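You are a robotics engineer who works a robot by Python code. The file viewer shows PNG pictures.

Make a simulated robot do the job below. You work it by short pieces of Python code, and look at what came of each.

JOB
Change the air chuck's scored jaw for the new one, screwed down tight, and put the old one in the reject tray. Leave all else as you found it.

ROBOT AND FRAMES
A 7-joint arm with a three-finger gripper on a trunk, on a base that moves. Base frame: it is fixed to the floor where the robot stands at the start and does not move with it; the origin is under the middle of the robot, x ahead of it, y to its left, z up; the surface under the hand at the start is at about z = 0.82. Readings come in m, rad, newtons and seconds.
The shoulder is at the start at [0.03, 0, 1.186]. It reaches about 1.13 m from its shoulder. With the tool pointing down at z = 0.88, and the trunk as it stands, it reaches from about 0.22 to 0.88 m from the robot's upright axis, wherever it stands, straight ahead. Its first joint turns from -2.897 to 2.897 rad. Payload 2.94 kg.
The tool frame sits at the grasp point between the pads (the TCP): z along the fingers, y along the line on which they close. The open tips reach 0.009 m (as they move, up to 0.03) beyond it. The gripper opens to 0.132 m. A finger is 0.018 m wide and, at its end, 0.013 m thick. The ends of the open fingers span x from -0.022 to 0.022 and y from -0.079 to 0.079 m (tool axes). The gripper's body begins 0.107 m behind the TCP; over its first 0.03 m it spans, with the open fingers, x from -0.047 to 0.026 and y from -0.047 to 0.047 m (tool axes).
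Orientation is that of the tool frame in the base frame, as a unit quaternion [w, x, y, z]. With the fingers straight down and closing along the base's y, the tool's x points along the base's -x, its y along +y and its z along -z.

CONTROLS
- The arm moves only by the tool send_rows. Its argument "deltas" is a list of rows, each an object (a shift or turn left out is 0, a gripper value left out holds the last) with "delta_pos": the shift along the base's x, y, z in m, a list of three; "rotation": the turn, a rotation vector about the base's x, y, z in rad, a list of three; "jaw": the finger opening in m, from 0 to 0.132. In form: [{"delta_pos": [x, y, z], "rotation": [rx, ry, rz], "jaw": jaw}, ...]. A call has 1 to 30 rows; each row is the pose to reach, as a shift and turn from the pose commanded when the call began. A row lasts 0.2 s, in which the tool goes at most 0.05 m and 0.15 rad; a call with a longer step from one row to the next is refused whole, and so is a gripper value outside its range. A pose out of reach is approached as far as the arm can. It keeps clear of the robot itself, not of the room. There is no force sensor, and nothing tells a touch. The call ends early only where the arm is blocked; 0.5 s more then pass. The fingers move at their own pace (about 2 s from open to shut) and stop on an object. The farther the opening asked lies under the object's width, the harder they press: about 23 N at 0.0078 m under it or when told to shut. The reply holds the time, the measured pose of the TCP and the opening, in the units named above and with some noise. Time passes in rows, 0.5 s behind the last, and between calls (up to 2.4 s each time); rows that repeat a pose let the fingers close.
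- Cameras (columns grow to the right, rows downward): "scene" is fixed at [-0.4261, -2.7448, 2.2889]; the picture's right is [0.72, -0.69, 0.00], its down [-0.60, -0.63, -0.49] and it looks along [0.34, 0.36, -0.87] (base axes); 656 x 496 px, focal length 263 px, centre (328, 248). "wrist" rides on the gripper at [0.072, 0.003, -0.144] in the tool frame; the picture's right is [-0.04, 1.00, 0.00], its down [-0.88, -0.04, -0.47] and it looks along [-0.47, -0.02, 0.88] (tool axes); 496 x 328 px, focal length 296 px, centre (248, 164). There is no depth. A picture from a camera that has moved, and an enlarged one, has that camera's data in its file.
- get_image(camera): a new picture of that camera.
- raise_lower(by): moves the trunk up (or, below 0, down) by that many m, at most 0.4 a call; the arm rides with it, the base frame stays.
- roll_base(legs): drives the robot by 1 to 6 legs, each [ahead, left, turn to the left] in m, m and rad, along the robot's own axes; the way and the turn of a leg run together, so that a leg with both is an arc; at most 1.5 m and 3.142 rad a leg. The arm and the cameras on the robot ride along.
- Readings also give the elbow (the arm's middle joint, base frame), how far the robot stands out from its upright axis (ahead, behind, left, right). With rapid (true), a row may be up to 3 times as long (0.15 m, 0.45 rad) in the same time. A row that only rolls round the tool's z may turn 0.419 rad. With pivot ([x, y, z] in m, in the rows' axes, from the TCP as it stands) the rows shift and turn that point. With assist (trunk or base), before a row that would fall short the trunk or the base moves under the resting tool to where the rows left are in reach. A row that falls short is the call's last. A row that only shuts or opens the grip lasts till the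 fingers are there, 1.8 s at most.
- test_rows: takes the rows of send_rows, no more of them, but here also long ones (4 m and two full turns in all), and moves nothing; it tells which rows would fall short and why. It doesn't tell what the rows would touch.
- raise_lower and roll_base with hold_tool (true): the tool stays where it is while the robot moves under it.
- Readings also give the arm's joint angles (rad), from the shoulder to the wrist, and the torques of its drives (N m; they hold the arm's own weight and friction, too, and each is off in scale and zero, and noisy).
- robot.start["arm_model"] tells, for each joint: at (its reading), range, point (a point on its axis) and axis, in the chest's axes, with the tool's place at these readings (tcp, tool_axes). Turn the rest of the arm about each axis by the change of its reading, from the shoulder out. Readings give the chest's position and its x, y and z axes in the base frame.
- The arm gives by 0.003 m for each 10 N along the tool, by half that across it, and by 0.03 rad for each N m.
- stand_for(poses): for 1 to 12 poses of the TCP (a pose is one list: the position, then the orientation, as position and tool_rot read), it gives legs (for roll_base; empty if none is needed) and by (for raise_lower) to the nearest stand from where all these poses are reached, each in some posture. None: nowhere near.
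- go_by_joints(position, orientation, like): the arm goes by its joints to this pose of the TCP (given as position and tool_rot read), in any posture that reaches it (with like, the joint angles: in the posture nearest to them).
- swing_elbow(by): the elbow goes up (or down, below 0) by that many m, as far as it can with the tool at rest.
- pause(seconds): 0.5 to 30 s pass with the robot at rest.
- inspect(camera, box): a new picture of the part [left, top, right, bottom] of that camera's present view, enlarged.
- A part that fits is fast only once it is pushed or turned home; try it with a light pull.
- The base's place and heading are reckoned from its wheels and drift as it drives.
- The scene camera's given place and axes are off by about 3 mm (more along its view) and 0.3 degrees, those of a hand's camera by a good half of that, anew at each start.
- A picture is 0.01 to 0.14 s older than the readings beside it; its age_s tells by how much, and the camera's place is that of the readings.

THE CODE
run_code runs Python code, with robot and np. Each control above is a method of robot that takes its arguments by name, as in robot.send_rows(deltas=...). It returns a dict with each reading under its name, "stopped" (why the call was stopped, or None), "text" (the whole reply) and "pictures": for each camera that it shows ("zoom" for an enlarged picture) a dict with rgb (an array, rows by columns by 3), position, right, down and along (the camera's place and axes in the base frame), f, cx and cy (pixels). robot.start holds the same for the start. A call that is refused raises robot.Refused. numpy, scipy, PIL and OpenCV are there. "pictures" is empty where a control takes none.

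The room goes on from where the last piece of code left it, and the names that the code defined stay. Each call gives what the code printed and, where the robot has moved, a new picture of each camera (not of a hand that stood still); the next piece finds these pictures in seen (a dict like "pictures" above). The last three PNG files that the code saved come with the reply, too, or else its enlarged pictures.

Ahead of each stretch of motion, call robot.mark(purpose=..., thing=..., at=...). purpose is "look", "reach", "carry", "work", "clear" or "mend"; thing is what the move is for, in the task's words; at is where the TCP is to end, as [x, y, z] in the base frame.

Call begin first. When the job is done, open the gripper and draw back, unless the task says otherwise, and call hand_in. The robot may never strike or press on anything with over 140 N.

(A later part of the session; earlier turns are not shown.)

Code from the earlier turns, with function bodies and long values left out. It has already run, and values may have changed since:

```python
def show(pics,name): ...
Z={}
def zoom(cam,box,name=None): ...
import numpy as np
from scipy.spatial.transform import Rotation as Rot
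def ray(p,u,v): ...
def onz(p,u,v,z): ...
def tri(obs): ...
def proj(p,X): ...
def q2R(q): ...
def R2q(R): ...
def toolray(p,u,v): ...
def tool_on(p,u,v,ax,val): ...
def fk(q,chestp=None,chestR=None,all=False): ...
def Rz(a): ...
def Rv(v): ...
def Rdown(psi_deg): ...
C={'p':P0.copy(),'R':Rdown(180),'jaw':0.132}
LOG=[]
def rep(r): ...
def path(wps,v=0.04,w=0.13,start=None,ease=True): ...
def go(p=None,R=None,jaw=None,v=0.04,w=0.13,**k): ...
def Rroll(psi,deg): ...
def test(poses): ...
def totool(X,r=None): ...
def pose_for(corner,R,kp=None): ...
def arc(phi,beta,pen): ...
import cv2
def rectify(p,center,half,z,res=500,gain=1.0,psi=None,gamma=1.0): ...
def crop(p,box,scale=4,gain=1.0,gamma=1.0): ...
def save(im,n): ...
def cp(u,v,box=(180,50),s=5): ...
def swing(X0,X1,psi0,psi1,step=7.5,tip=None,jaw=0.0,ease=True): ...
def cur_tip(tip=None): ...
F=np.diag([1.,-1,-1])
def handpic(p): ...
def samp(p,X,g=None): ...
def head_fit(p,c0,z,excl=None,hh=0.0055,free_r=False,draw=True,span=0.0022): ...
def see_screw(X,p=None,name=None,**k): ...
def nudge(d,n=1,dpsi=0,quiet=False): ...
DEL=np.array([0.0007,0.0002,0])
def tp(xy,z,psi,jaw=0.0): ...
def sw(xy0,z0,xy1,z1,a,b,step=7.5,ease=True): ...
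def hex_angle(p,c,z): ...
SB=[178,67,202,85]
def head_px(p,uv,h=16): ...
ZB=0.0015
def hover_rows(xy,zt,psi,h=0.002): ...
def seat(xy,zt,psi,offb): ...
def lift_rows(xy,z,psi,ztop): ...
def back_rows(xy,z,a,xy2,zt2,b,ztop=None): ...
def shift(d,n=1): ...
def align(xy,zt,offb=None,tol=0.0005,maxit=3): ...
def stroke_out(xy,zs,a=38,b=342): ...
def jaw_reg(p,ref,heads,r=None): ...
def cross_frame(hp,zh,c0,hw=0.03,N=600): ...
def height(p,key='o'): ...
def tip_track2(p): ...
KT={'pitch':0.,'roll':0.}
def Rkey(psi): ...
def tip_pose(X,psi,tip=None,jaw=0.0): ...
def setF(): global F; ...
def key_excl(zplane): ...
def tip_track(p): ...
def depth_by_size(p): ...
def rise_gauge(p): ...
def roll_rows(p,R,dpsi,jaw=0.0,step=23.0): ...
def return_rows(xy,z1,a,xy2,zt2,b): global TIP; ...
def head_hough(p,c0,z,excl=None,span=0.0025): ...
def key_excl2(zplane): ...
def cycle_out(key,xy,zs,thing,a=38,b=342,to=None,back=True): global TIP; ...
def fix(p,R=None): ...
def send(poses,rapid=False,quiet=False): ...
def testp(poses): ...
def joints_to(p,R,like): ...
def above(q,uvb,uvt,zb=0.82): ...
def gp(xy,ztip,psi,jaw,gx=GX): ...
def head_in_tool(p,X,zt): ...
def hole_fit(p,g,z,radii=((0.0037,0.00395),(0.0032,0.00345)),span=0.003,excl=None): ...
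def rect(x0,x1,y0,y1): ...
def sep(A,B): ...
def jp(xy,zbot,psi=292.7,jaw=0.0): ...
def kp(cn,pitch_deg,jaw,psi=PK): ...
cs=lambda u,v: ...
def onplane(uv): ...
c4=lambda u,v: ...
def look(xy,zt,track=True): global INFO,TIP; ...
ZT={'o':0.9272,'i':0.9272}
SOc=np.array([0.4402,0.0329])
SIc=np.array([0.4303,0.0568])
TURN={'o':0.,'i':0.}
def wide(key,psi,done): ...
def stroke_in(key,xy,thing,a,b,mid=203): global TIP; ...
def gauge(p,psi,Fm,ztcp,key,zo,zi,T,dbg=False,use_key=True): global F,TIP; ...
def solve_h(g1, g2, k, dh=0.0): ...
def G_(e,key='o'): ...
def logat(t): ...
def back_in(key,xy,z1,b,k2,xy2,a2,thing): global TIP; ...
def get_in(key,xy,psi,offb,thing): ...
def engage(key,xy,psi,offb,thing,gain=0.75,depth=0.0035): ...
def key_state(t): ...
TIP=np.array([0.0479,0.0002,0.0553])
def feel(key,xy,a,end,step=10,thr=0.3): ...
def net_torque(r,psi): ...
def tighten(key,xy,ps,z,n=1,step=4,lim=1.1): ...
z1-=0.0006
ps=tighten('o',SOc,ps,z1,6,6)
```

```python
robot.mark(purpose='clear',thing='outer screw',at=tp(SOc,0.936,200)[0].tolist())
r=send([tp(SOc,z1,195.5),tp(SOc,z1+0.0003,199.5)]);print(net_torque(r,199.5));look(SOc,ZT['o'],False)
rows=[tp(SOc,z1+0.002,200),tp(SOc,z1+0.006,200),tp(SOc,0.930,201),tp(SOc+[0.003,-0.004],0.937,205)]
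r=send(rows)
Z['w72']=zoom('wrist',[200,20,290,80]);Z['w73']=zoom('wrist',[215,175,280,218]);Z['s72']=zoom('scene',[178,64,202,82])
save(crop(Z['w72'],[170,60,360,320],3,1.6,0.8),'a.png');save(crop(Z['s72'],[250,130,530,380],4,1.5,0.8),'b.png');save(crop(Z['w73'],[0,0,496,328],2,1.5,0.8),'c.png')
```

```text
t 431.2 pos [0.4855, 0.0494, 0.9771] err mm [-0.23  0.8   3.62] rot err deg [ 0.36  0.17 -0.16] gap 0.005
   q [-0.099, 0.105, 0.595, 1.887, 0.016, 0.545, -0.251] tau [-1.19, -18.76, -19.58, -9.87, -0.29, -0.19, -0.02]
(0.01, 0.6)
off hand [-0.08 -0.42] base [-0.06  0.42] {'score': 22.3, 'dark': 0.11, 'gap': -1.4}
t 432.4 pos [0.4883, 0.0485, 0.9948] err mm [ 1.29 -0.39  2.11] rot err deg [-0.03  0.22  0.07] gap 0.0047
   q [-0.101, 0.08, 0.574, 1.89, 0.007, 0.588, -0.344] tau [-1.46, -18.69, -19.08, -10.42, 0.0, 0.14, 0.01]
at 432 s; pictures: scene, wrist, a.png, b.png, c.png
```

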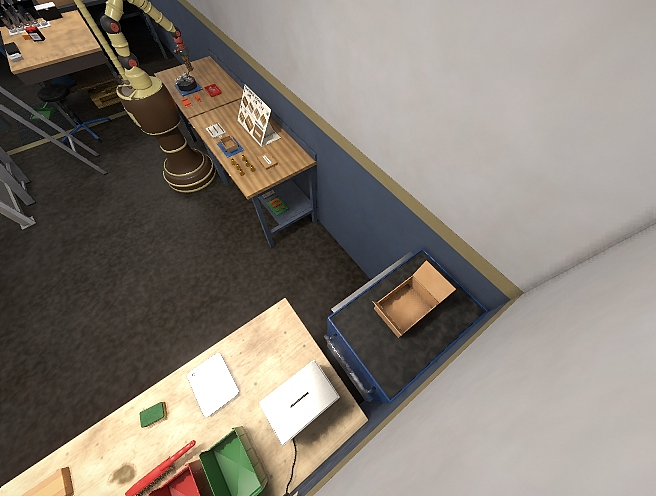

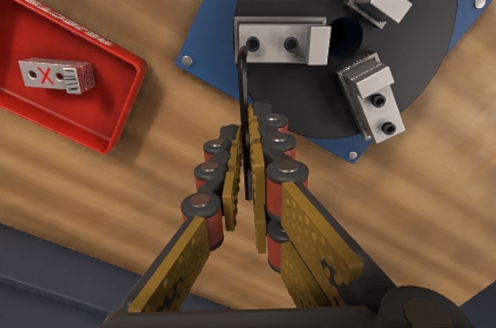

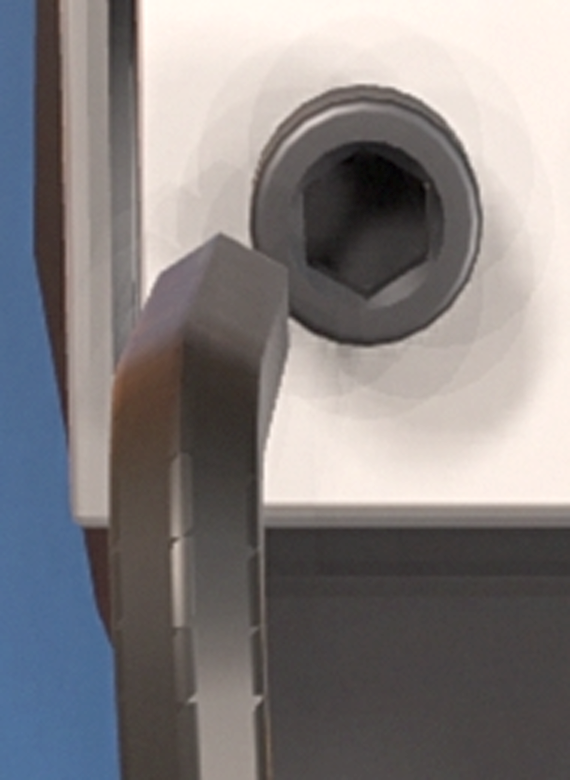

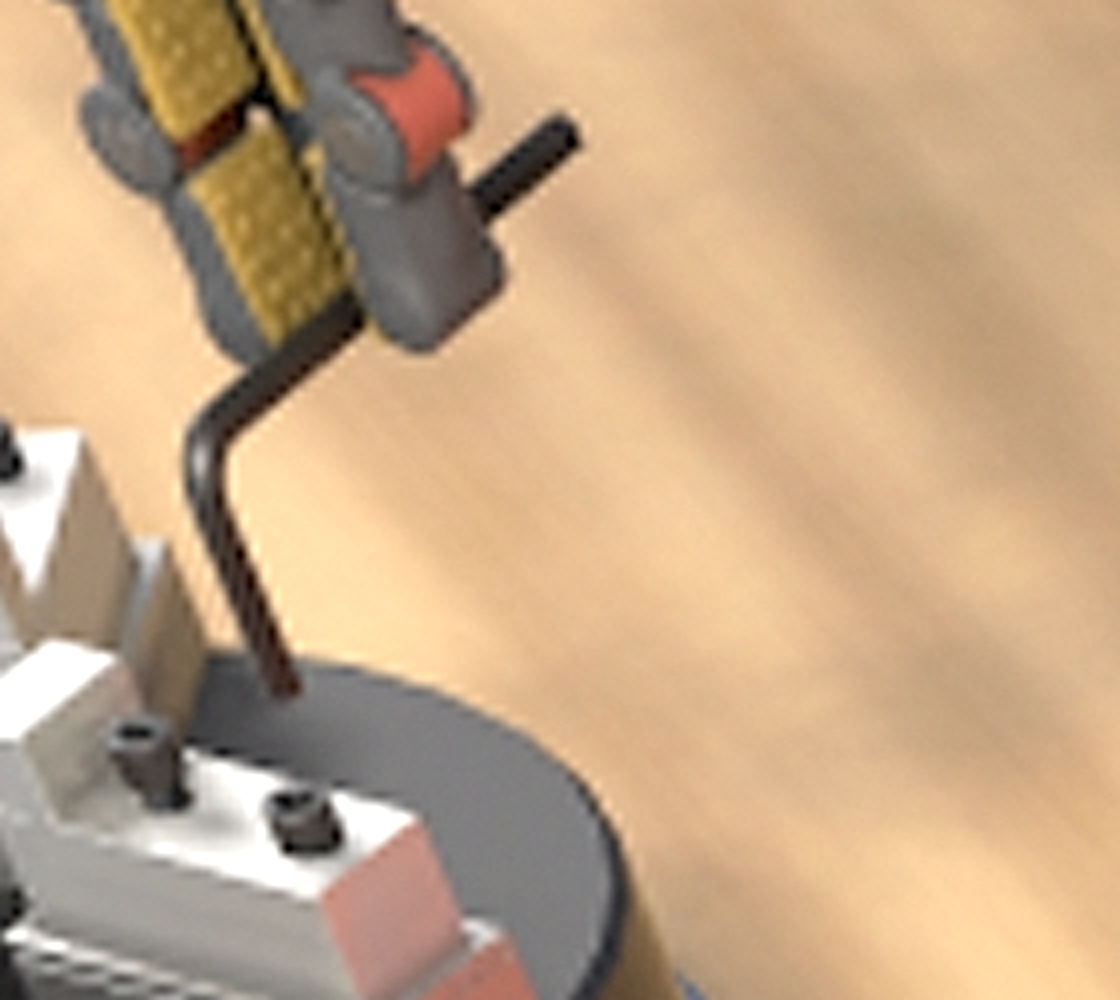

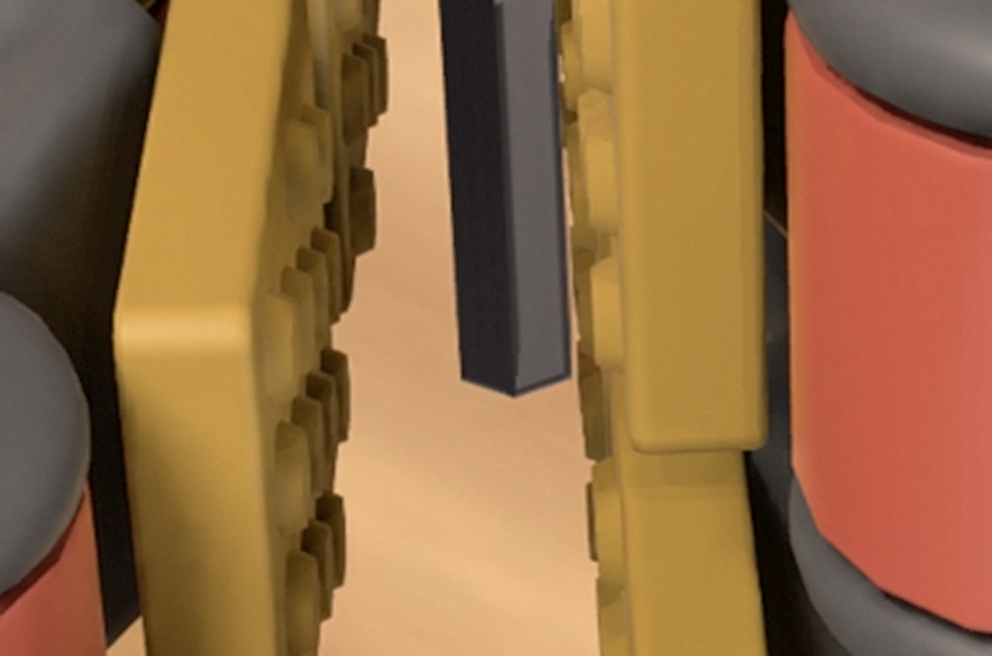

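```python
setF();hp=handpic(Z['w72']);zh=0.923-r['position'][2]
c,info,_=head_hough(hp,(F@TIP)[:2]+[-0.001,-0.005],zh,span=0.004);print(c,info,hex_angle(hp,c,zh)+205)
s=Z['s72'];Rg=Rz(np.radians(205));X0=np.r_[SOc,0.923]
best=[]
for z in np.arange(0.053,0.060,0.0005):
    A=tool_on(Z['w72'],170+220/3,60+233/3,2,z)-[0.00282,0,0];X=X0+Rg@(F@A-np.r_[c,zh])
    best.append((np.linalg.norm(proj(s,X)-proj(s,X0)-np.array([287-298,690-800])/4),z,A))
e,z,A=min(best,key=lambda x:x[0]);print(e,z,A*1e3)
KB=np.array([A[0]-0.0002,0.0001]);KZ=0.5*(z+0.0556)+0.0003
TIP=key_state(A)[0];KT['pitch']=0.008;setF();print(TIP)
p=fix(zoom('wrist',[262,22,322,66]));c,info,_=head_hough(p,SIc,0.9272,span=0.003);print(c,hex_angle(p,c,0.9268))
robot.mark(purpose='reach',thing='inner screw',at=tp(SIc,ZT['i']-0.004,318)[0].tolist())
t0=cur_tip(TIP+DEL)
rows=sw(t0,t0[2],SIc,0.938,205,318,8.2)+hover_rows(SIc,ZT['i'],318,0.003)
r=send(rows)
offb=look(SIc,ZT['i']);save(crop(zoom('scene',SB),[230,220,370,320],5),'b.png')
```

```text
[ 0.0484 -0.007 ] {'score': 32.5, 'dark': 0.42} 263.9678505250382
0.18368991758714837 0.0555 [47.6879  1.1046 55.5   ]
[0.0477 0.0011 0.0557]
[0.4299 0.0578] 15.64535841000839
t 436.5 pos [0.3939, 0.0913, 0.9877] err mm [-1.65  1.45  2.9 ] rot err deg [-0.25  0.13 -0.09] gap 0.0053
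   q [-0.243, -0.072, 0.634, 2.077, 0.005, 0.506, -2.169] tau [-1.69, -14.78, -16.8, -9.22, -0.15, -0.13, -0.02]
tip [47.81  1.1  55.57] 0.39 off hand [ 0.78 -0.26] base [ 0.41 -0.72] {'score': 30.2, 'dark': 0.42, 'gap': 4.5}
at 436 s; pictures: scene, wrist, a.png, b.png
```

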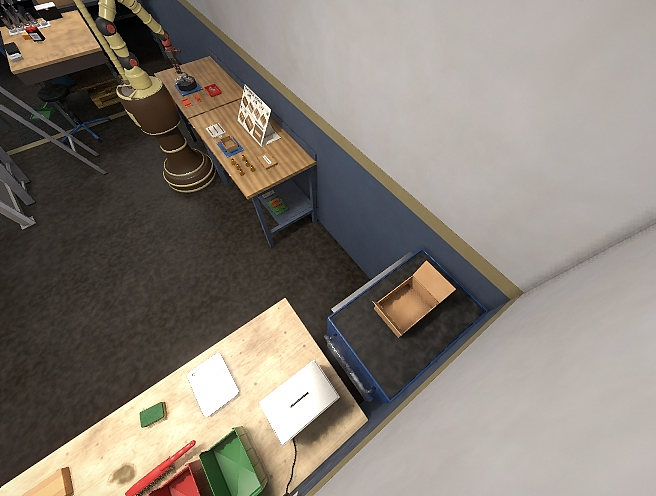

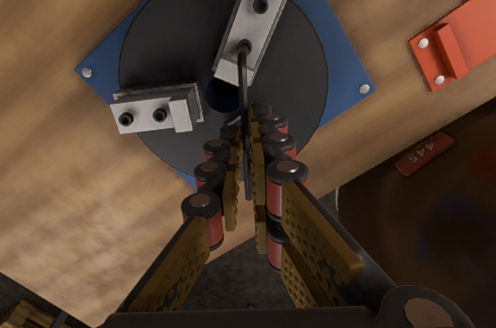

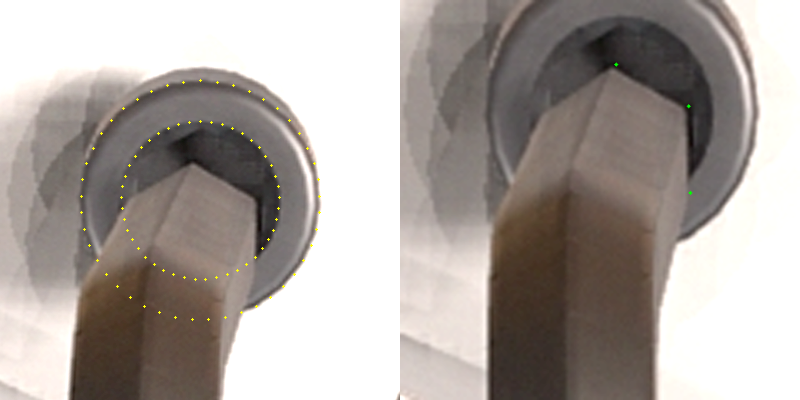

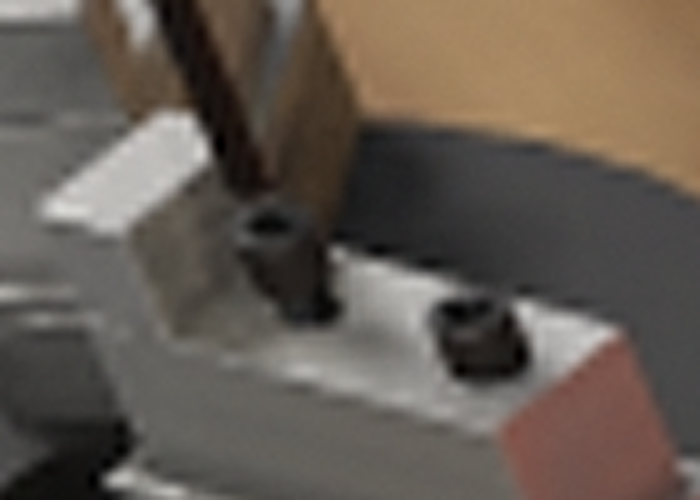

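```python
ZT['i']=0.9274;INFO['gap']-=0.2
def engage(key,xy,psi,offb,thing,gain=0.75,depth=0.0033):
    robot.mark(purpose='reach',thing=thing,at=tp(xy,ZT[key]-0.004,psi)[0].tolist())
    t=cur_tip(TIP+DEL);a=t[:2]+offb[:2]*gain;zt=ZT[key]
    zb=np.clip(0.5*ZB+0.5*(zt+INFO['gap']*1e-3-t[2]),0.0008,0.0022);zs=zt-depth-zb
    rows=([tp(a,zt+0.0015-zb,psi)] if np.linalg.norm(offb[:2])>0.0006 else [])+[tp(a,zt-zb,psi),tp(a,zt-0.002-zb,psi),tp(a,zs,psi)]
    r=send(rows,quiet=True);o=look(a,zt,False)
    return zt-depth-ZB,o,INFO['dark']<0.3 and INFO['gap']<-1.5
def stroke_in(key,xy,thing,a,b,mids=(None,)):
    global TIP
    TIP=np.array([TIP[0],0.0003,TIP[2]])
    z0=ZT[key]-0.0033-ZB;zz=lambda ps:z0-0.001*(a-ps)/360
    robot.mark(purpose='work',thing=thing,at=tp(xy,zz(b),b)[0].tolist())
    pts=[a]+[m for m in mids if m]+[b]
    for u,v in zip(pts,pts[1:]):
        r=send(sw(xy,zz(u),xy,zz(v),u,v,8.2),quiet=True);nt=net_torque(r,v)
        print(v,'net',nt,'gap',r['finger_gap'],end=' ');look(xy,ZT[key]-0.001*(a-v-4.5)/360,False)
        if INFO['dark']>0.4 or nt[0]>0.3:
            TURN[key]+=a-v-4.5;ZT[key]-=0.001*(a-v-4.5)/360;raise RuntimeError('key out or torque at %s'%v)
    TURN[key]+=a-b-4.5;ZT[key]-=0.001*(a-b-4.5)/360;save(Z['panel'],'c.png');return zz(b)
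pan=[];a0=318
for i in range(3):
    get_in('i',SIc,a0,offb,'inner screw');pan.append(Z['panel'][:,:400])
    z1=stroke_in('i',SIc,'inner screw',a0,33,(175,));a0=337.5
    offb=back_in('i',SIc,z1,33,'i',SIc,337.5,'inner screw');pan.append(Z['panel'][:,:400]);print('== turned',TURN['i'])
    if INFO['dark']<0.15: print('already in?');break
save(np.hstack([cv2.resize(x,(260,260)) for x in pan]),'c.png');save(crop(zoom('scene',SB),[230,220,370,320],5),'b.png')
```

```text
off hand [-0.16 -0.16] base [-0.23 -0.01] {'score': 22.6, 'dark': 0.05, 'gap': -1.9}
175 net (0.03, -1.4) gap 0.0053 off hand [ 0.04 -0.94] base [0.04 0.94] {'score': 21.4, 'dark': 0.1, 'gap': -2.6}
33 net (0.05, 0.2) gap 0.0047 off hand [ 0.14 -0.68] base [ 0.49 -0.49] {'score': 22.3, 'dark': 0.06, 'gap': -3.2}
tip [47.74  1.21 55.62] 0.5 off hand [ 0.18 -0.18] base [ 0.1  -0.24] {'score': 30.1, 'dark': 0.26, 'gap': 3.1}
== turned 280.5
off hand [0.04 0.9 ] base [0.38 0.82] {'score': 22.9, 'dark': 0.08, 'gap': -0.8}
Traceback (most recent call last):
  File "code120", line 23, in <module>
    get_in('i',SIc,a0,offb,'inner screw');pan.append(Z['panel'][:,:400])
    ~~~~~~^^^^^^^^^^^^^^^^^^^^^^^^^^^^^^^
  File "code110", line 6, in get_in
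    if not ok: raise RuntimeError('not seated')
               ^^^^^^^^^^^^^^^^^^^^^^^^^^^^^^^^
RuntimeError: not seated
at 453 s; pictures: scene, wrist, c.png, a.png
```

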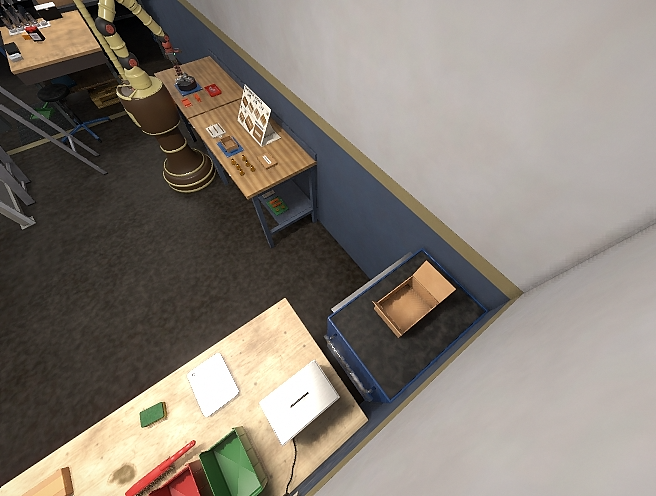

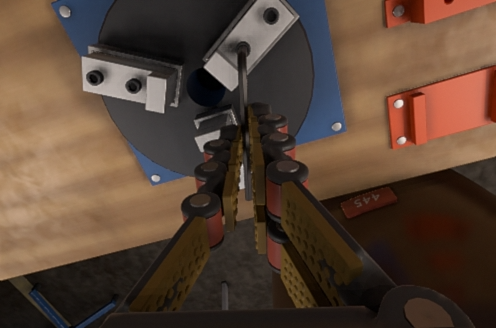

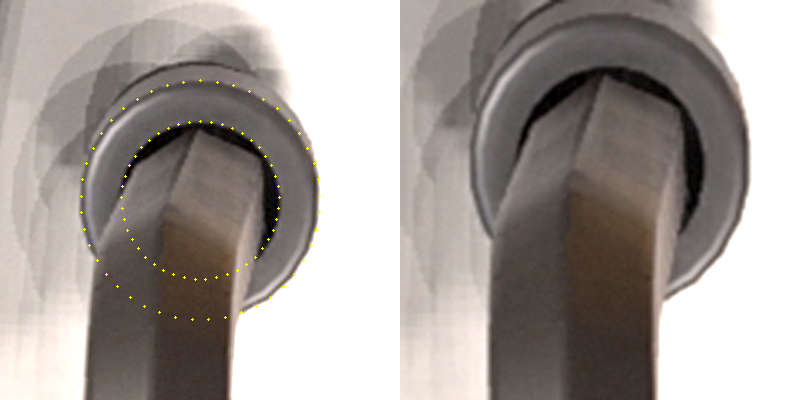

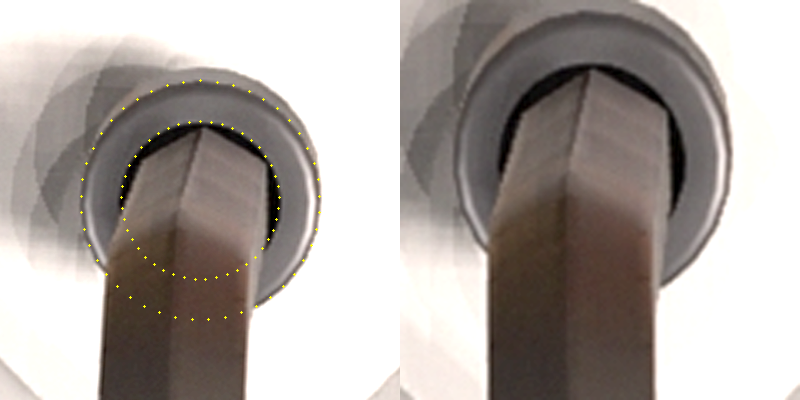

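```python
for p,R,r in LOG[-14:]:
    print(np.round(p,4),r['position'],round(r['position'][2]-p[2],4),r['joint torques'],r['finger_gap'])
o=look(SIc,ZT['i'],False)
print(Z['last'].keys(),Z['last']['position'])
save(zoom('wrist',[150,25,340,215])['rgb'],'c.png')
```

```text
[0.4781 0.0626 0.9738] [0.4781, 0.0633, 0.977] 0.0032 [0.55, -19.92, -20.73, -11.83, -0.44, -0.66, 0.3] 0.0052
[0.4806 0.0591 0.9738] [0.4796, 0.0606, 0.9767] 0.0029 [1.23, -19.37, -20.06, -11.16, -0.92, -0.68, 0.39] 0.0052
[0.4827 0.0555 0.9738] [0.4808, 0.0569, 0.9768] 0.003 [1.21, -21.02, -20.44, -11.18, -0.39, -0.85, 0.31] 0.0052
[0.4845 0.0517 0.9738] [0.4829, 0.0529, 0.9768] 0.003 [0.89, -18.9, -19.65, -10.92, -0.79, -0.59, 0.37] 0.0052
[0.4862 0.047  0.9732] [0.4858, 0.0495, 0.9761] 0.0029 [1.46, -20.32, -19.73, -10.08, -0.7, -0.98, 0.42] 0.0052
[0.4875 0.0421 0.9732] [0.4859, 0.0466, 0.9776] 0.0044 [6.53, -18.79, -18.95, -10.56, -1.92, -0.68, 0.78] 0.0071
[0.4857 0.0486 0.9735] [0.4855, 0.0494, 0.9771] 0.0036 [-1.19, -18.76, -19.58, -9.87, -0.29, -0.19, -0.02] 0.005
[0.487  0.0489 0.9927] [0.4883, 0.0485, 0.9948] 0.0021 [-1.46, -18.69, -19.08, -10.42, 0.0, 0.14, 0.01] 0.0047
[0.3955 0.0898 0.9848] [0.3939, 0.0913, 0.9877] 0.0029 [-1.69, -14.78, -16.8, -9.22, -0.15, -0.13, -0.02] 0.0053
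[0.3958 0.0893 0.9779] [0.3944, 0.091, 0.9815] 0.0036 [-2.23, -15.7, -17.94, -9.36, -0.04, -0.25, -0.06] 0.0053
[0.4781 0.0521 0.9782] [0.4776, 0.0528, 0.9804] 0.0022 [-1.78, -20.79, -20.15, -11.26, -0.05, -0.71, 0.1] 0.0053
[0.3897 0.031  0.9778] [0.389, 0.0321, 0.9794] 0.0016 [-1.63, -15.2, -17.65, -9.67, 0.02, -0.33, 0.04] 0.0047
[0.386  0.0759 0.9829] [0.3847, 0.0773, 0.9856] 0.0027 [-1.15, -14.25, -17.4, -9.31, -0.16, 0.08, 0.03] 0.0047
[0.3861 0.0757 0.9771] [0.3861, 0.0756, 0.9817] 0.0046 [-1.5, -13.38, -16.31, -9.16, -0.5, -0.54, 0.11] 0.0047
off hand [0.04 0.9 ] base [0.38 0.82] {'score': 22.9, 'dark': 0.08, 'gap': -0.8}
dict_keys(['position', 'right', 'down', 'along', 'f', 'cx', 'cy', 'age_s', 'rgb']) [0.4513 0.0445 1.1252]
at 453 s; pictures: a.png, c.png
```

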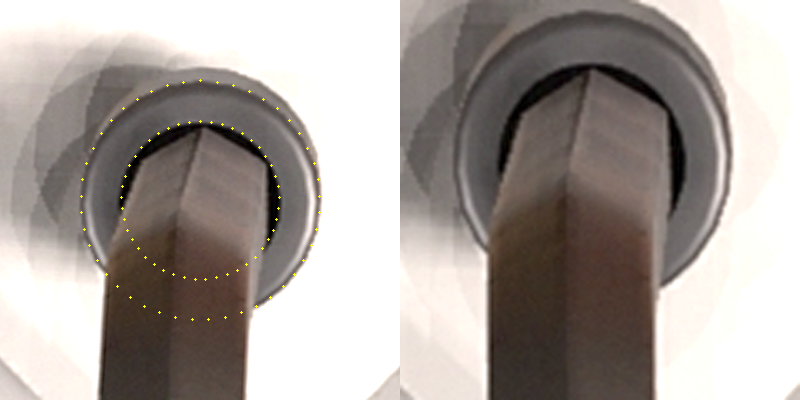

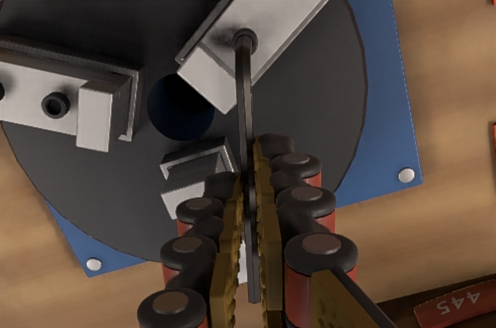

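```python
z1=stroke_in('i',SIc,'inner screw',337.5,33,(175,));print(TURN)
for p,R,r in LOG[-3:]:
    print(np.round(p,4),r['position'],round(r['position'][2]-p[2],4),r['joint torques'],r['finger_gap'])
```

```text
175 net (0.14, 1.1) gap 0.0047 off hand [ 0.42 -0.9 ] base [-0.34  0.93] {'score': 23.3, 'dark': 0.11, 'gap': -2.3}
33 net (0.1, 1.3) gap 0.0047 off hand [0.18 0.96] base [-0.37  0.9 ] {'score': 22.5, 'dark': 0.05, 'gap': -0.8}
{'o': 1618.0, 'i': 580.5}
[0.3861 0.0757 0.9771] [0.3861, 0.0756, 0.9817] 0.0046 [-1.5, -13.38, -16.31, -9.16, -0.5, -0.54, 0.11] 0.0047
[0.4782 0.0521 0.9772] [0.4782, 0.0519, 0.9797] 0.0025 [-0.76, -20.56, -20.67, -10.76, -0.46, -0.3, 0.09] 0.0047
[0.3896 0.031  0.9768] [0.3906, 0.031, 0.9808] 0.004 [-2.09, -13.55, -16.71, -9.57, -0.1, -0.2, 0.04] 0.0047
at 462 s; pictures: scene, wrist, a.png, c.png
```

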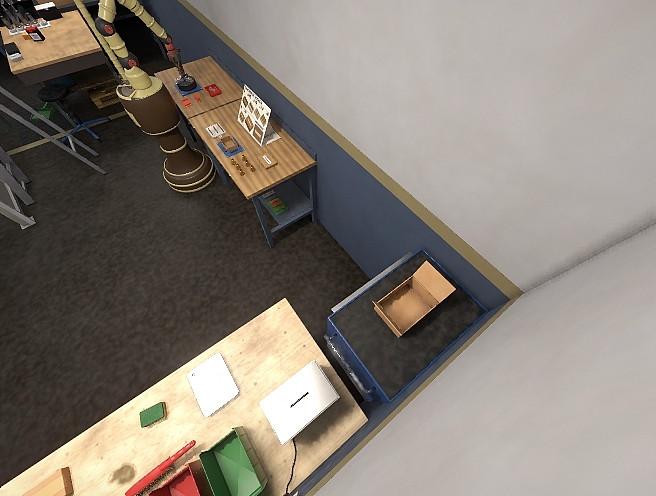

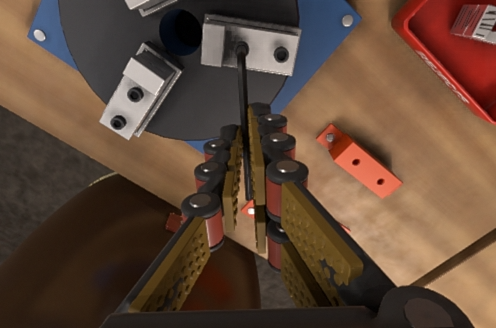

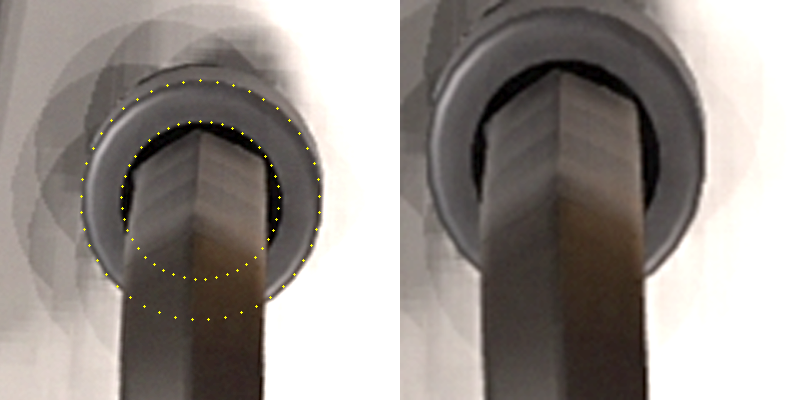

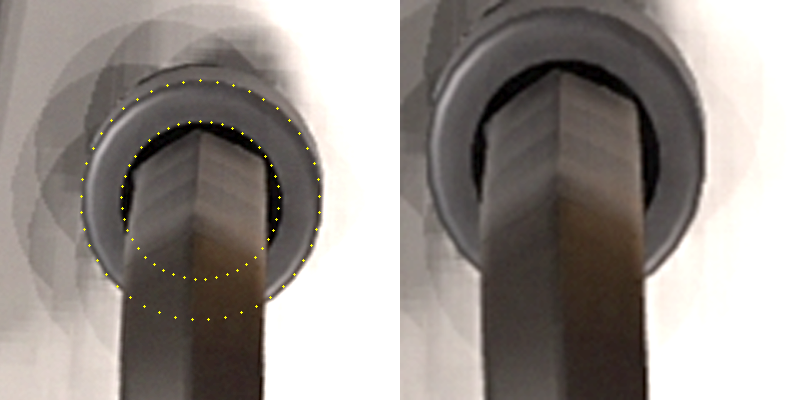

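```python
for i,(p,R,r) in list(enumerate(LOG))[-75:]:
    ps=np.degrees(np.arctan2(R[1,0],R[0,0]))%360
    tip=np.array(r['position'])+q2R(r['tool_rot'])@TIP; tc=p+R@TIP
    print(i,round(r['time_s']),'psi %5.1f'%ps,np.round(tc[:2],4),'cmd tipz %.4f read %.4f d %.1f dp %.1f'%(tc[2],tip[2],(tip[2]-tc[2])*1e3,(r['position'][2]-p[2])*1e3),r['joint torques'],r['finger_gap'])
print(TIP,KT)
```

```text
tipz 0.9185 read 0.9197 d 1.2 dp 1.6 [-2.12, -13.41, -17.84, -10.03, 0.15, -0.52, -0.04] 0.0049
130 361 psi 337.5 [0.4409 0.033 ] cmd tipz 0.9245 read 0.9251 d 0.6 dp 0.7 [-0.69, -14.98, -17.83, -9.28, -0.04, -0.08, -0.09] 0.0049
131 361 psi 337.5 [0.4408 0.033 ] cmd tipz 0.9188 read 0.9203 d 1.5 dp 1.7 [-2.13, -15.99, -18.62, -8.45, -0.11, -0.42, -0.1] 0.0049
132 366 psi 203.0 [0.4399 0.0325] cmd tipz 0.9179 read 0.9206 d 2.7 dp 2.1 [-2.36, -21.12, -20.95, -11.18, 0.22, -0.74, 0.02] 0.0049
133 370 psi  33.0 [0.4405 0.0333] cmd tipz 0.9174 read 0.9197 d 2.3 dp 2.4 [-0.9, -14.68, -18.21, -8.84, 0.11, -0.55, -0.09] 0.0049
134 376 psi 337.5 [0.4408 0.0331] cmd tipz 0.9234 read 0.9256 d 2.2 dp 2.3 [-1.08, -14.93, -17.44, -9.0, -0.01, -0.06, 0.0] 0.0049
135 377 psi 337.5 [0.4402 0.0328] cmd tipz 0.9167 read 0.9192 d 2.5 dp 2.7 [-1.23, -14.67, -18.18, -9.42, 0.0, -0.25, -0.12] 0.0049
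136 381 psi 203.0 [0.4402 0.0327] cmd tipz 0.9165 read 0.9177 d 1.2 dp 1.0 [-0.87, -20.05, -19.48, -10.2, 0.09, -0.46, -0.21] 0.0049
137 386 psi  33.0 [0.4402 0.0331] cmd tipz 0.9161 read 0.9172 d 1.1 dp 1.2 [-2.31, -14.49, -18.16, -9.96, -0.1, -0.35, 0.14] 0.0049
138 391 psi 337.5 [0.4404 0.0332] cmd tipz 0.9221 read 0.9233 d 1.3 dp 1.4 [-1.69, -15.74, -17.75, -8.78, -0.22, 0.12, 0.09] 0.0049
139 392 psi 337.5 [0.4401 0.0333] cmd tipz 0.9161 read 0.9174 d 1.3 dp 1.2 [-2.32, -13.93, -16.78, -9.07, -0.2, -0.3, 0.0] 0.0049
140 396 psi 213.0 [0.4406 0.0329] cmd tipz 0.9156 read 0.9173 d 1.7 dp 1.6 [-1.66, -20.05, -21.21, -11.26, -0.11, -0.58, -0.04] 0.0049
141 397 psi 203.0 [0.4406 0.0329] cmd tipz 0.9156 read 0.9160 d 0.4 dp 0.5 [-0.82, -20.76, -20.15, -10.43, -0.25, -0.53, -0.12] 0.0049
142 398 psi 193.0 [0.4406 0.0328] cmd tipz 0.9155 read 0.9173 d 1.8 dp 1.6 [-0.56, -19.46, -19.23, -9.79, -0.12, -0.43, -0.12] 0.0049
143 399 psi 183.0 [0.4406 0.0327] cmd tipz 0.9155 read 0.9170 d 1.5 dp 1.3 [-0.62, -19.26, -19.52, -10.12, -0.17, -0.69, -0.1] 0.0049
144 400 psi 173.0 [0.4405 0.0327] cmd tipz 0.9155 read 0.9168 d 1.3 dp 1.2 [-1.69, -20.38, -19.89, -11.6, -0.28, -1.31, -0.09] 0.0049
145 400 psi 163.0 [0.4405 0.0326] cmd tipz 0.9155 read 0.9173 d 1.8 dp 1.9 [-0.91, -19.62, -20.06, -10.7, 0.17, -0.5, 0.03] 0.0049
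146 401 psi 153.0 [0.4404 0.0326] cmd tipz 0.9154 read 0.9174 d 1.9 dp 2.0 [-1.71, -19.97, -20.58, -10.6, -0.41, 0.02, -0.04] 0.0049
147 402 psi 143.0 [0.4404 0.0325] cmd tipz 0.9154 read 0.9170 d 1.6 dp 1.4 [-1.0, -18.21, -18.45, -9.0, -0.27, 0.19, -0.18] 0.0049
148 403 psi 133.0 [0.4403 0.0325] cmd tipz 0.9154 read 0.9177 d 2.3 dp 2.6 [-0.78, -18.79, -18.79, -9.28, -0.16, -0.17, -0.11] 0.0049
149 404 psi 123.0 [0.4402 0.0325] cmd tipz 0.9153 read 0.9179 d 2.5 dp 2.4 [-0.51, -19.06, -20.89, -11.04, -0.45, -0.23, -0.14] 0.0049
150 404 psi 113.0 [0.4402 0.0325] cmd tipz 0.9153 read 0.9166 d 1.3 dp 1.3 [-1.11, -18.74, -20.33, -10.75, -0.36, -0.41, 0.05] 0.0049
151 405 psi 103.0 [0.4401 0.0325] cmd tipz 0.9153 read 0.9176 d 2.3 dp 2.2 [-1.2, -18.5, -20.36, -11.04, -0.33, -0.39, 0.01] 0.0049
152 406 psi  93.0 [0.44   0.0325] cmd tipz 0.9153 read 0.9178 d 2.5 dp 2.6 [-0.88, -17.33, -19.16, -9.48, -0.38, 0.06, 0.01] 0.0049
153 407 psi  83.0 [0.44   0.0326] cmd tipz 0.9152 read 0.9168 d 1.6 dp 1.4 [-0.77, -15.65, -17.3, -7.54, -0.18, 0.83, -0.18] 0.0049
154 407 psi  73.0 [0.4399 0.0326] cmd tipz 0.9152 read 0.9186 d 3.4 dp 3.4 [-1.73, -15.15, -16.47, -8.13, 0.07, 0.55, -0.16] 0.0049
155 408 psi  63.0 [0.4399 0.0327] cmd tipz 0.9152 read 0.9173 d 2.1 dp 2.0 [-1.93, -14.41, -17.08, -8.3, 0.04, 0.41, -0.19] 0.0049
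156 409 psi  53.0 [0.4398 0.0327] cmd tipz 0.9152 read 0.9165 d 1.3 dp 1.6 [-2.27, -15.24, -17.16, -8.02, 0.46, 0.01, -0.01] 0.0049
157 410 psi  43.0 [0.4398 0.0328] cmd tipz 0.9151 read 0.9177 d 2.6 dp 3.0 [-1.58, -15.7, -18.6, -11.06, 0.42, -0.73, 0.07] 0.0052
158 410 psi  33.0 [0.4398 0.0329] cmd tipz 0.9151 read 0.9173 d 2.2 dp 2.7 [-1.85, -16.56, -20.08, -11.24, 0.42, -1.09, 0.1] 0.0052
159 416 psi 337.5 [0.44   0.0334] cmd tipz 0.9207 read 0.9233 d 2.7 dp 2.4 [-1.4, -14.88, -15.68, -6.99, 0.07, 0.54, 0.04] 0.0052
160 417 psi 337.5 [0.4396 0.0336] cmd tipz 0.9155 read 0.9203 d 4.8 dp 4.5 [-0.36, -13.44, -16.23, -9.14, -0.18, -0.56, 0.02] 0.0048
161 418 psi 327.5 [0.4395 0.0334] cmd tipz 0.9181 read 0.9190 d 0.9 dp 1.2 [-0.53, -16.26, -18.86, -10.81, -0.07, -1.05, 0.04] 0.0052
162 418 psi 317.5 [0.4396 0.0336] cmd tipz 0.9181 read 0.9207 d 2.7 dp 3.0 [-1.52, -15.38, -17.93, -10.91, -0.09, -1.2, 0.05] 0.0052
163 419 psi 307.5 [0.4398 0.0336] cmd tipz 0.9180 read 0.9199 d 1.9 dp 2.1 [-0.53, -17.22, -19.08, -11.51, 0.09, -1.47, -0.06] 0.0052
164 420 psi 297.5 [0.4399 0.0337] cmd tipz 0.9180 read 0.9197 d 1.7 dp 1.9 [-1.5, -17.47, -18.91, -11.18, 0.36, -0.92, 0.03] 0.0052
165 421 psi 287.5 [0.44   0.0338] cmd tipz 0.9180 read 0.9202 d 2.2 dp 2.3 [-0.4, -17.21, -18.41, -10.11, -0.42, -0.81, 0.29] 0.0052
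166 421 psi 277.5 [0.4402 0.0338] cmd tipz 0.9180 read 0.9187 d 0.8 dp 0.9 [-0.15, -17.53, -18.51, -10.38, -0.18, -1.21, 0.11] 0.0052
167 422 psi 267.5 [0.4403 0.0338] cmd tipz 0.9179 read 0.9203 d 2.4 dp 2.6 [-0.42, -18.05, -18.76, -10.51, -0.46, -1.03, 0.2] 0.0052
168 423 psi 257.5 [0.4405 0.0337] cmd tipz 0.9179 read 0.9194 d 1.5 dp 1.6 [-0.83, -19.15, -20.43, -11.72, -0.33, -1.36, 0.18] 0.0052
169 424 psi 247.5 [0.4406 0.0337] cmd tipz 0.9179 read 0.9206 d 2.7 dp 2.6 [-1.34, -20.19, -20.76, -12.24, -0.29, -1.67, 0.17] 0.0052
170 424 psi 237.5 [0.4407 0.0336] cmd tipz 0.9178 read 0.9196 d 1.8 dp 1.9 [-0.21, -20.7, -21.01, -12.61, -0.11, -1.64, 0.13] 0.0052
171 425 psi 227.5 [0.4409 0.0335] cmd tipz 0.9178 read 0.9195 d 1.7 dp 1.5 [1.01, -19.86, -20.26, -11.52, -0.42, -0.72, 0.38] 0.0052
172 426 psi 223.5 [0.4409 0.0334] cmd tipz 0.9178 read 0.9205 d 2.7 dp 2.5 [0.45, -21.67, -21.3, -12.17, -0.59, -1.02, 0.39] 0.0052
173 427 psi 218.5 [0.4409 0.0334] cmd tipz 0.9178 read 0.9211 d 3.4 dp 3.2 [0.55, -19.92, -20.73, -11.83, -0.44, -0.66, 0.3] 0.0052
174 428 psi 213.5 [0.441  0.0333] cmd tipz 0.9178 read 0.9208 d 3.0 dp 2.9 [1.23, -19.37, -20.06, -11.16, -0.92, -0.68, 0.39] 0.0052
175 428 psi 208.5 [0.441  0.0332] cmd tipz 0.9178 read 0.9208 d 3.1 dp 3.0 [1.21, -21.02, -20.44, -11.18, -0.39, -0.85, 0.31] 0.0052
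176 429 psi 203.5 [0.441  0.0332] cmd tipz 0.9178 read 0.9209 d 3.1 dp 3.0 [0.89, -18.9, -19.65, -10.92, -0.79, -0.59, 0.37] 0.0052
177 430 psi 197.5 [0.4411 0.0331] cmd tipz 0.9172 read 0.9201 d 2.9 dp 2.9 [1.46, -20.32, -19.73, -10.08, -0.7, -0.98, 0.42] 0.0052
178 430 psi 191.5 [0.4411 0.033 ] cmd tipz 0.9172 read 0.9215 d 4.4 dp 4.4 [6.53, -18.79, -18.95, -10.56, -1.92, -0.68, 0.78] 0.0071
179 431 psi 199.5 [0.441  0.0331] cmd tipz 0.9175 read 0.9211 d 3.7 dp 3.6 [-1.19, -18.76, -19.58, -9.87, -0.29, -0.19, -0.02] 0.005
180 432 psi 205.0 [0.444  0.0292] cmd tipz 0.9367 read 0.9390 d 2.3 dp 2.1 [-1.46, -18.69, -19.08, -10.42, 0.0, 0.14, 0.01] 0.0047
181 436 psi 318.0 [0.4305 0.058 ] cmd tipz 0.9288 read 0.9318 d 3.0 dp 2.9 [-1.69, -14.78, -16.8, -9.22, -0.15, -0.13, -0.02] 0.0053
182 438 psi 318.0 [0.4308 0.0575] cmd tipz 0.9219 read 0.9256 d 3.7 dp 3.6 [-2.23, -15.7, -17.94, -9.36, -0.04, -0.25, -0.06] 0.0053
183 442 psi 175.0 [0.431  0.0565] cmd tipz 0.9222 read 0.9244 d 2.2 dp 2.2 [-1.78, -20.79, -20.15, -11.26, -0.05, -0.71, 0.1] 0.0053
184 446 psi  33.0 [0.4295 0.0566] cmd tipz 0.9218 read 0.9231 d 1.3 dp 1.6 [-1.63, -15.2, -17.65, -9.67, 0.02, -0.33, 0.04] 0.0047
185 452 psi 337.5 [0.4297 0.0575] cmd tipz 0.9271 read 0.9296 d 2.5 dp 2.7 [-1.15, -14.25, -17.4, -9.31, -0.16, 0.08, 0.03] 0.0047
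186 453 psi 337.5 [0.4298 0.0573] cmd tipz 0.9213 read 0.9258 d 4.5 dp 4.6 [-1.5, -13.38, -16.31, -9.16, -0.5, -0.54, 0.11] 0.0047
187 457 psi 175.0 [0.431  0.0565] cmd tipz 0.9214 read 0.9240 d 2.6 dp 2.5 [-0.76, -20.56, -20.67, -10.76, -0.46, -0.3, 0.09] 0.0047
188 462 psi  33.0 [0.4296 0.0566] cmd tipz 0.9210 read 0.9248 d 3.8 dp 4.0 [-2.09, -13.55, -16.71, -9.57, -0.1, -0.2, 0.04] 0.0047
[0.0477 0.0003 0.0556] {'pitch': np.float64(0.004804884605713684), 'roll': 0.0}
at 462 s; pictures: none, as the robot has not moved
```

```python
p=zoom('wrist',[215,20,297,75]);Z['i2end']=p;save(crop(p,[0,0,496,328],2,1.3,0.8),'a.png')
p=zoom('scene',SB);Z['i2sc']=p;save(crop(p,[0,0,p['rgb'].shape[1],p['rgb'].shape[0]],1,1.2,0.8),'b.png');print(p['rgb'].shape)
```

```text
(496, 656, 3)
at 462 s; pictures: a.png, b.png
```

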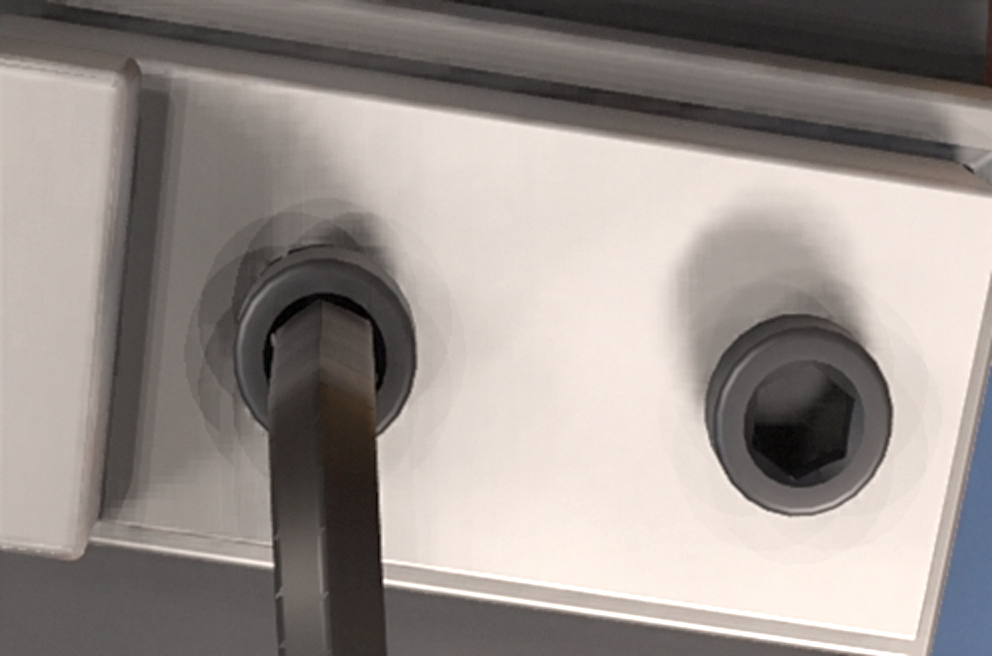

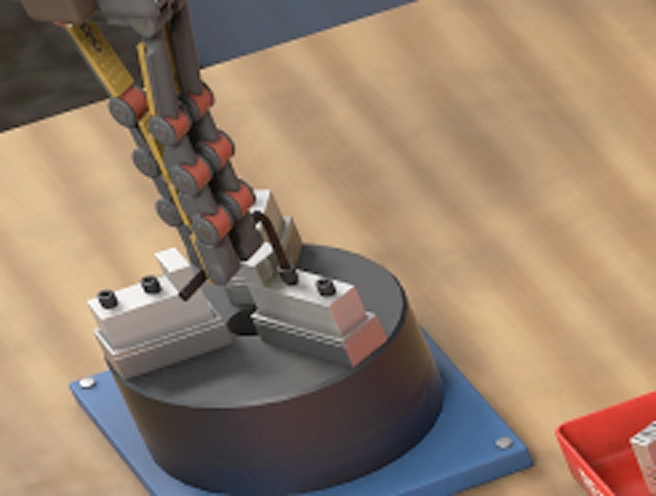

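```python
offb=back_in('i',SIc,z1,33,'i',SIc,337.5,'inner screw')
p=zoom('scene',SB);Z['i2sc_h']=p;save(crop(p,[150,180,450,400],3,1.2,0.8),'b.png')
r=C['r'];print(r['position'],C['p'],r['joint torques'])
save(crop(zoom('wrist',[215,20,297,75],'i2hov'),[0,0,496,328],2,1.6,0.7),'c.png')
```

```text
tip [47.85 -0.19 55.54] 0.46 off hand [-0.32 -0.12] base [-0.34  0.01] {'score': 26.3, 'dark': 0.57, 'gap': 2.1}
[0.3863, 0.0753, 0.9836] [0.386  0.0759 0.9821] [-1.5, -14.38, -17.22, -9.26, -0.07, 0.13, -0.06]
at 467 s; pictures: scene, wrist, a.png, b.png, c.png
```

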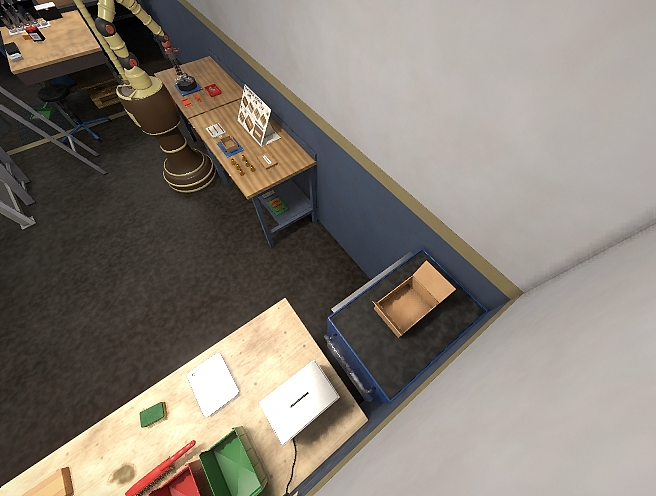

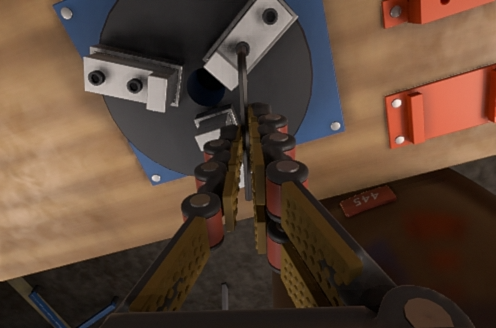

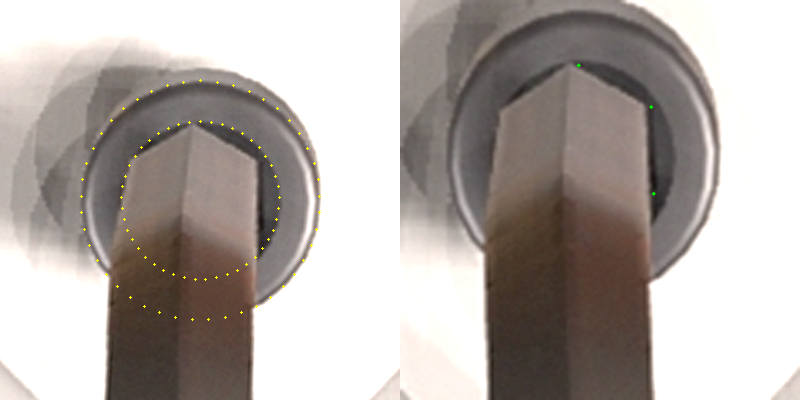

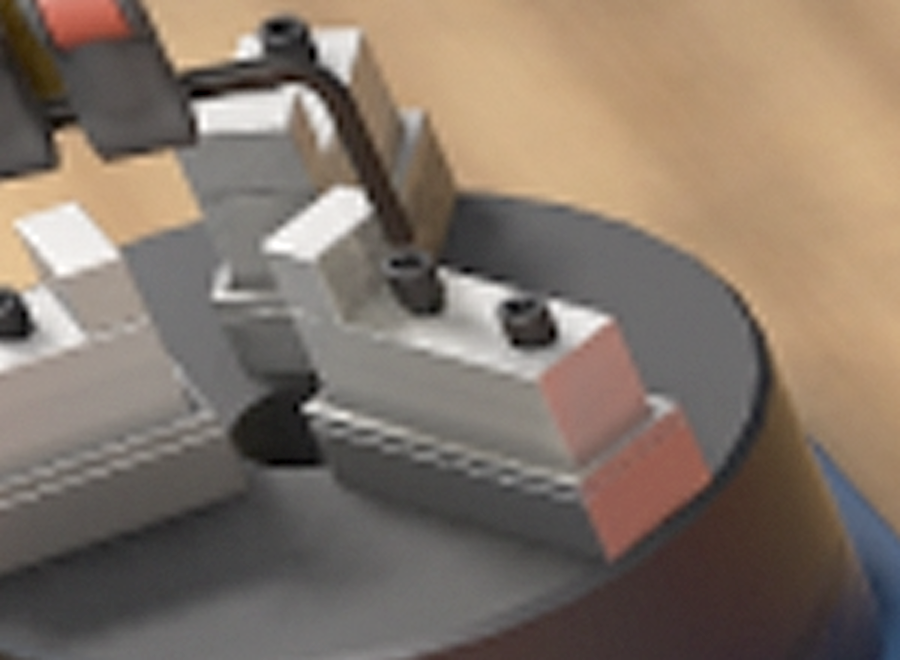

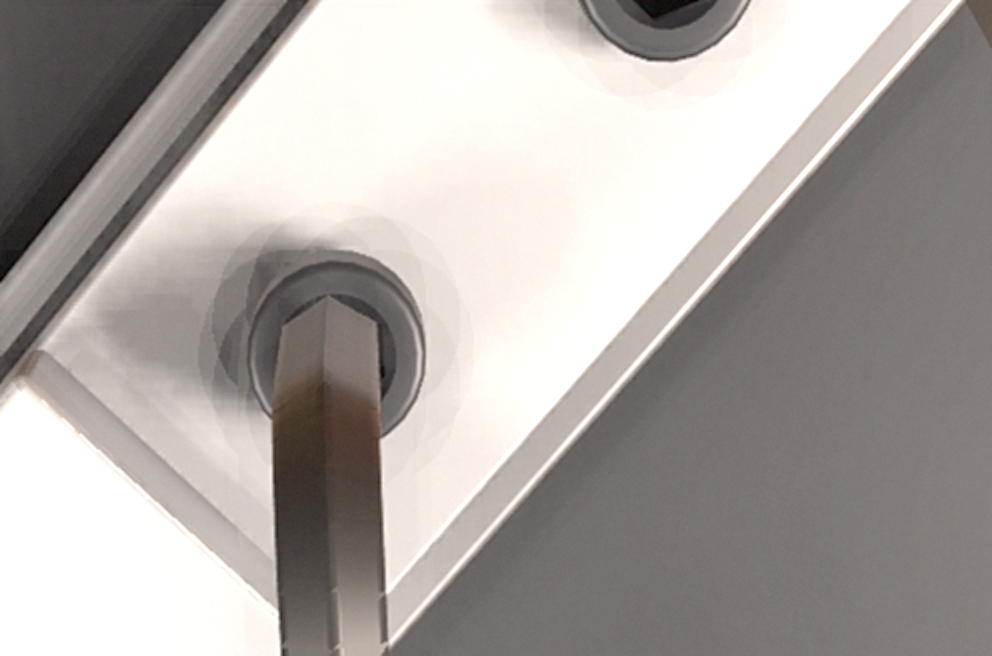

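```python
def get_in(key,xy,psi,offb,thing):
    if np.linalg.norm(offb)>0.003: raise RuntimeError('far off')
    if np.linalg.norm(offb)>0.0013:
        shift(np.r_[offb[:2]*0.6,0],2);offb=look(xy,ZT[key])
    zs,o,ok=engage(key,xy,psi,offb,thing,gain=0.7)
    r=C['r'];print('dp',round((r['position'][2]-C['p'][2])*1e3,1),r['joint torques'])
    if not (ok or INFO['dark']<0.15): raise RuntimeError('not seated')
get_in('i',SIc,337.5,offb,'inner screw')
z1=stroke_in('i',SIc,'inner screw',337.5,33,(175,));print(TURN)
for p,R,r in LOG[-3:]:
    print(np.round(p,4),r['position'],round(r['position'][2]-p[2],4),r['joint torques'],r['finger_gap'])
```

```text
off hand [ 0.16 -0.04] base [ 0.13 -0.1 ] {'score': 26.6, 'dark': 0.09, 'gap': -2.2}
dp 2.6 [-1.05, -14.19, -17.12, -9.21, -0.03, -0.07, 0.01]
175 net (-0.02, 1.7) gap 0.0047 off hand [ 0.14 -0.4 ] base [-0.1   0.41] {'score': 21.4, 'dark': 0.1, 'gap': -3.1}
33 net (0.1, 1.0) gap 0.0047 off hand [ 0.14 -0.36] base [ 0.31 -0.23] {'score': 22.1, 'dark': 0.06, 'gap': -2.1}
{'o': 1618.0, 'i': 880.5}
[0.3858 0.0759 0.9767] [0.3854, 0.0751, 0.9793] 0.0026 [-1.05, -14.19, -17.12, -9.21, -0.03, -0.07, 0.01] 0.0047
[0.4784 0.0521 0.9763] [0.4771, 0.0516, 0.978] 0.0017 [-0.8, -20.54, -19.66, -9.27, -0.12, 0.2, -0.1] 0.0047
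[0.3895 0.0309 0.9759] [0.3884, 0.0316, 0.9786] 0.0027 [-1.33, -13.9, -17.26, -8.51, -0.13, 0.6, 0.05] 0.0047
at 477 s; pictures: scene, wrist, a.png, c.png
```

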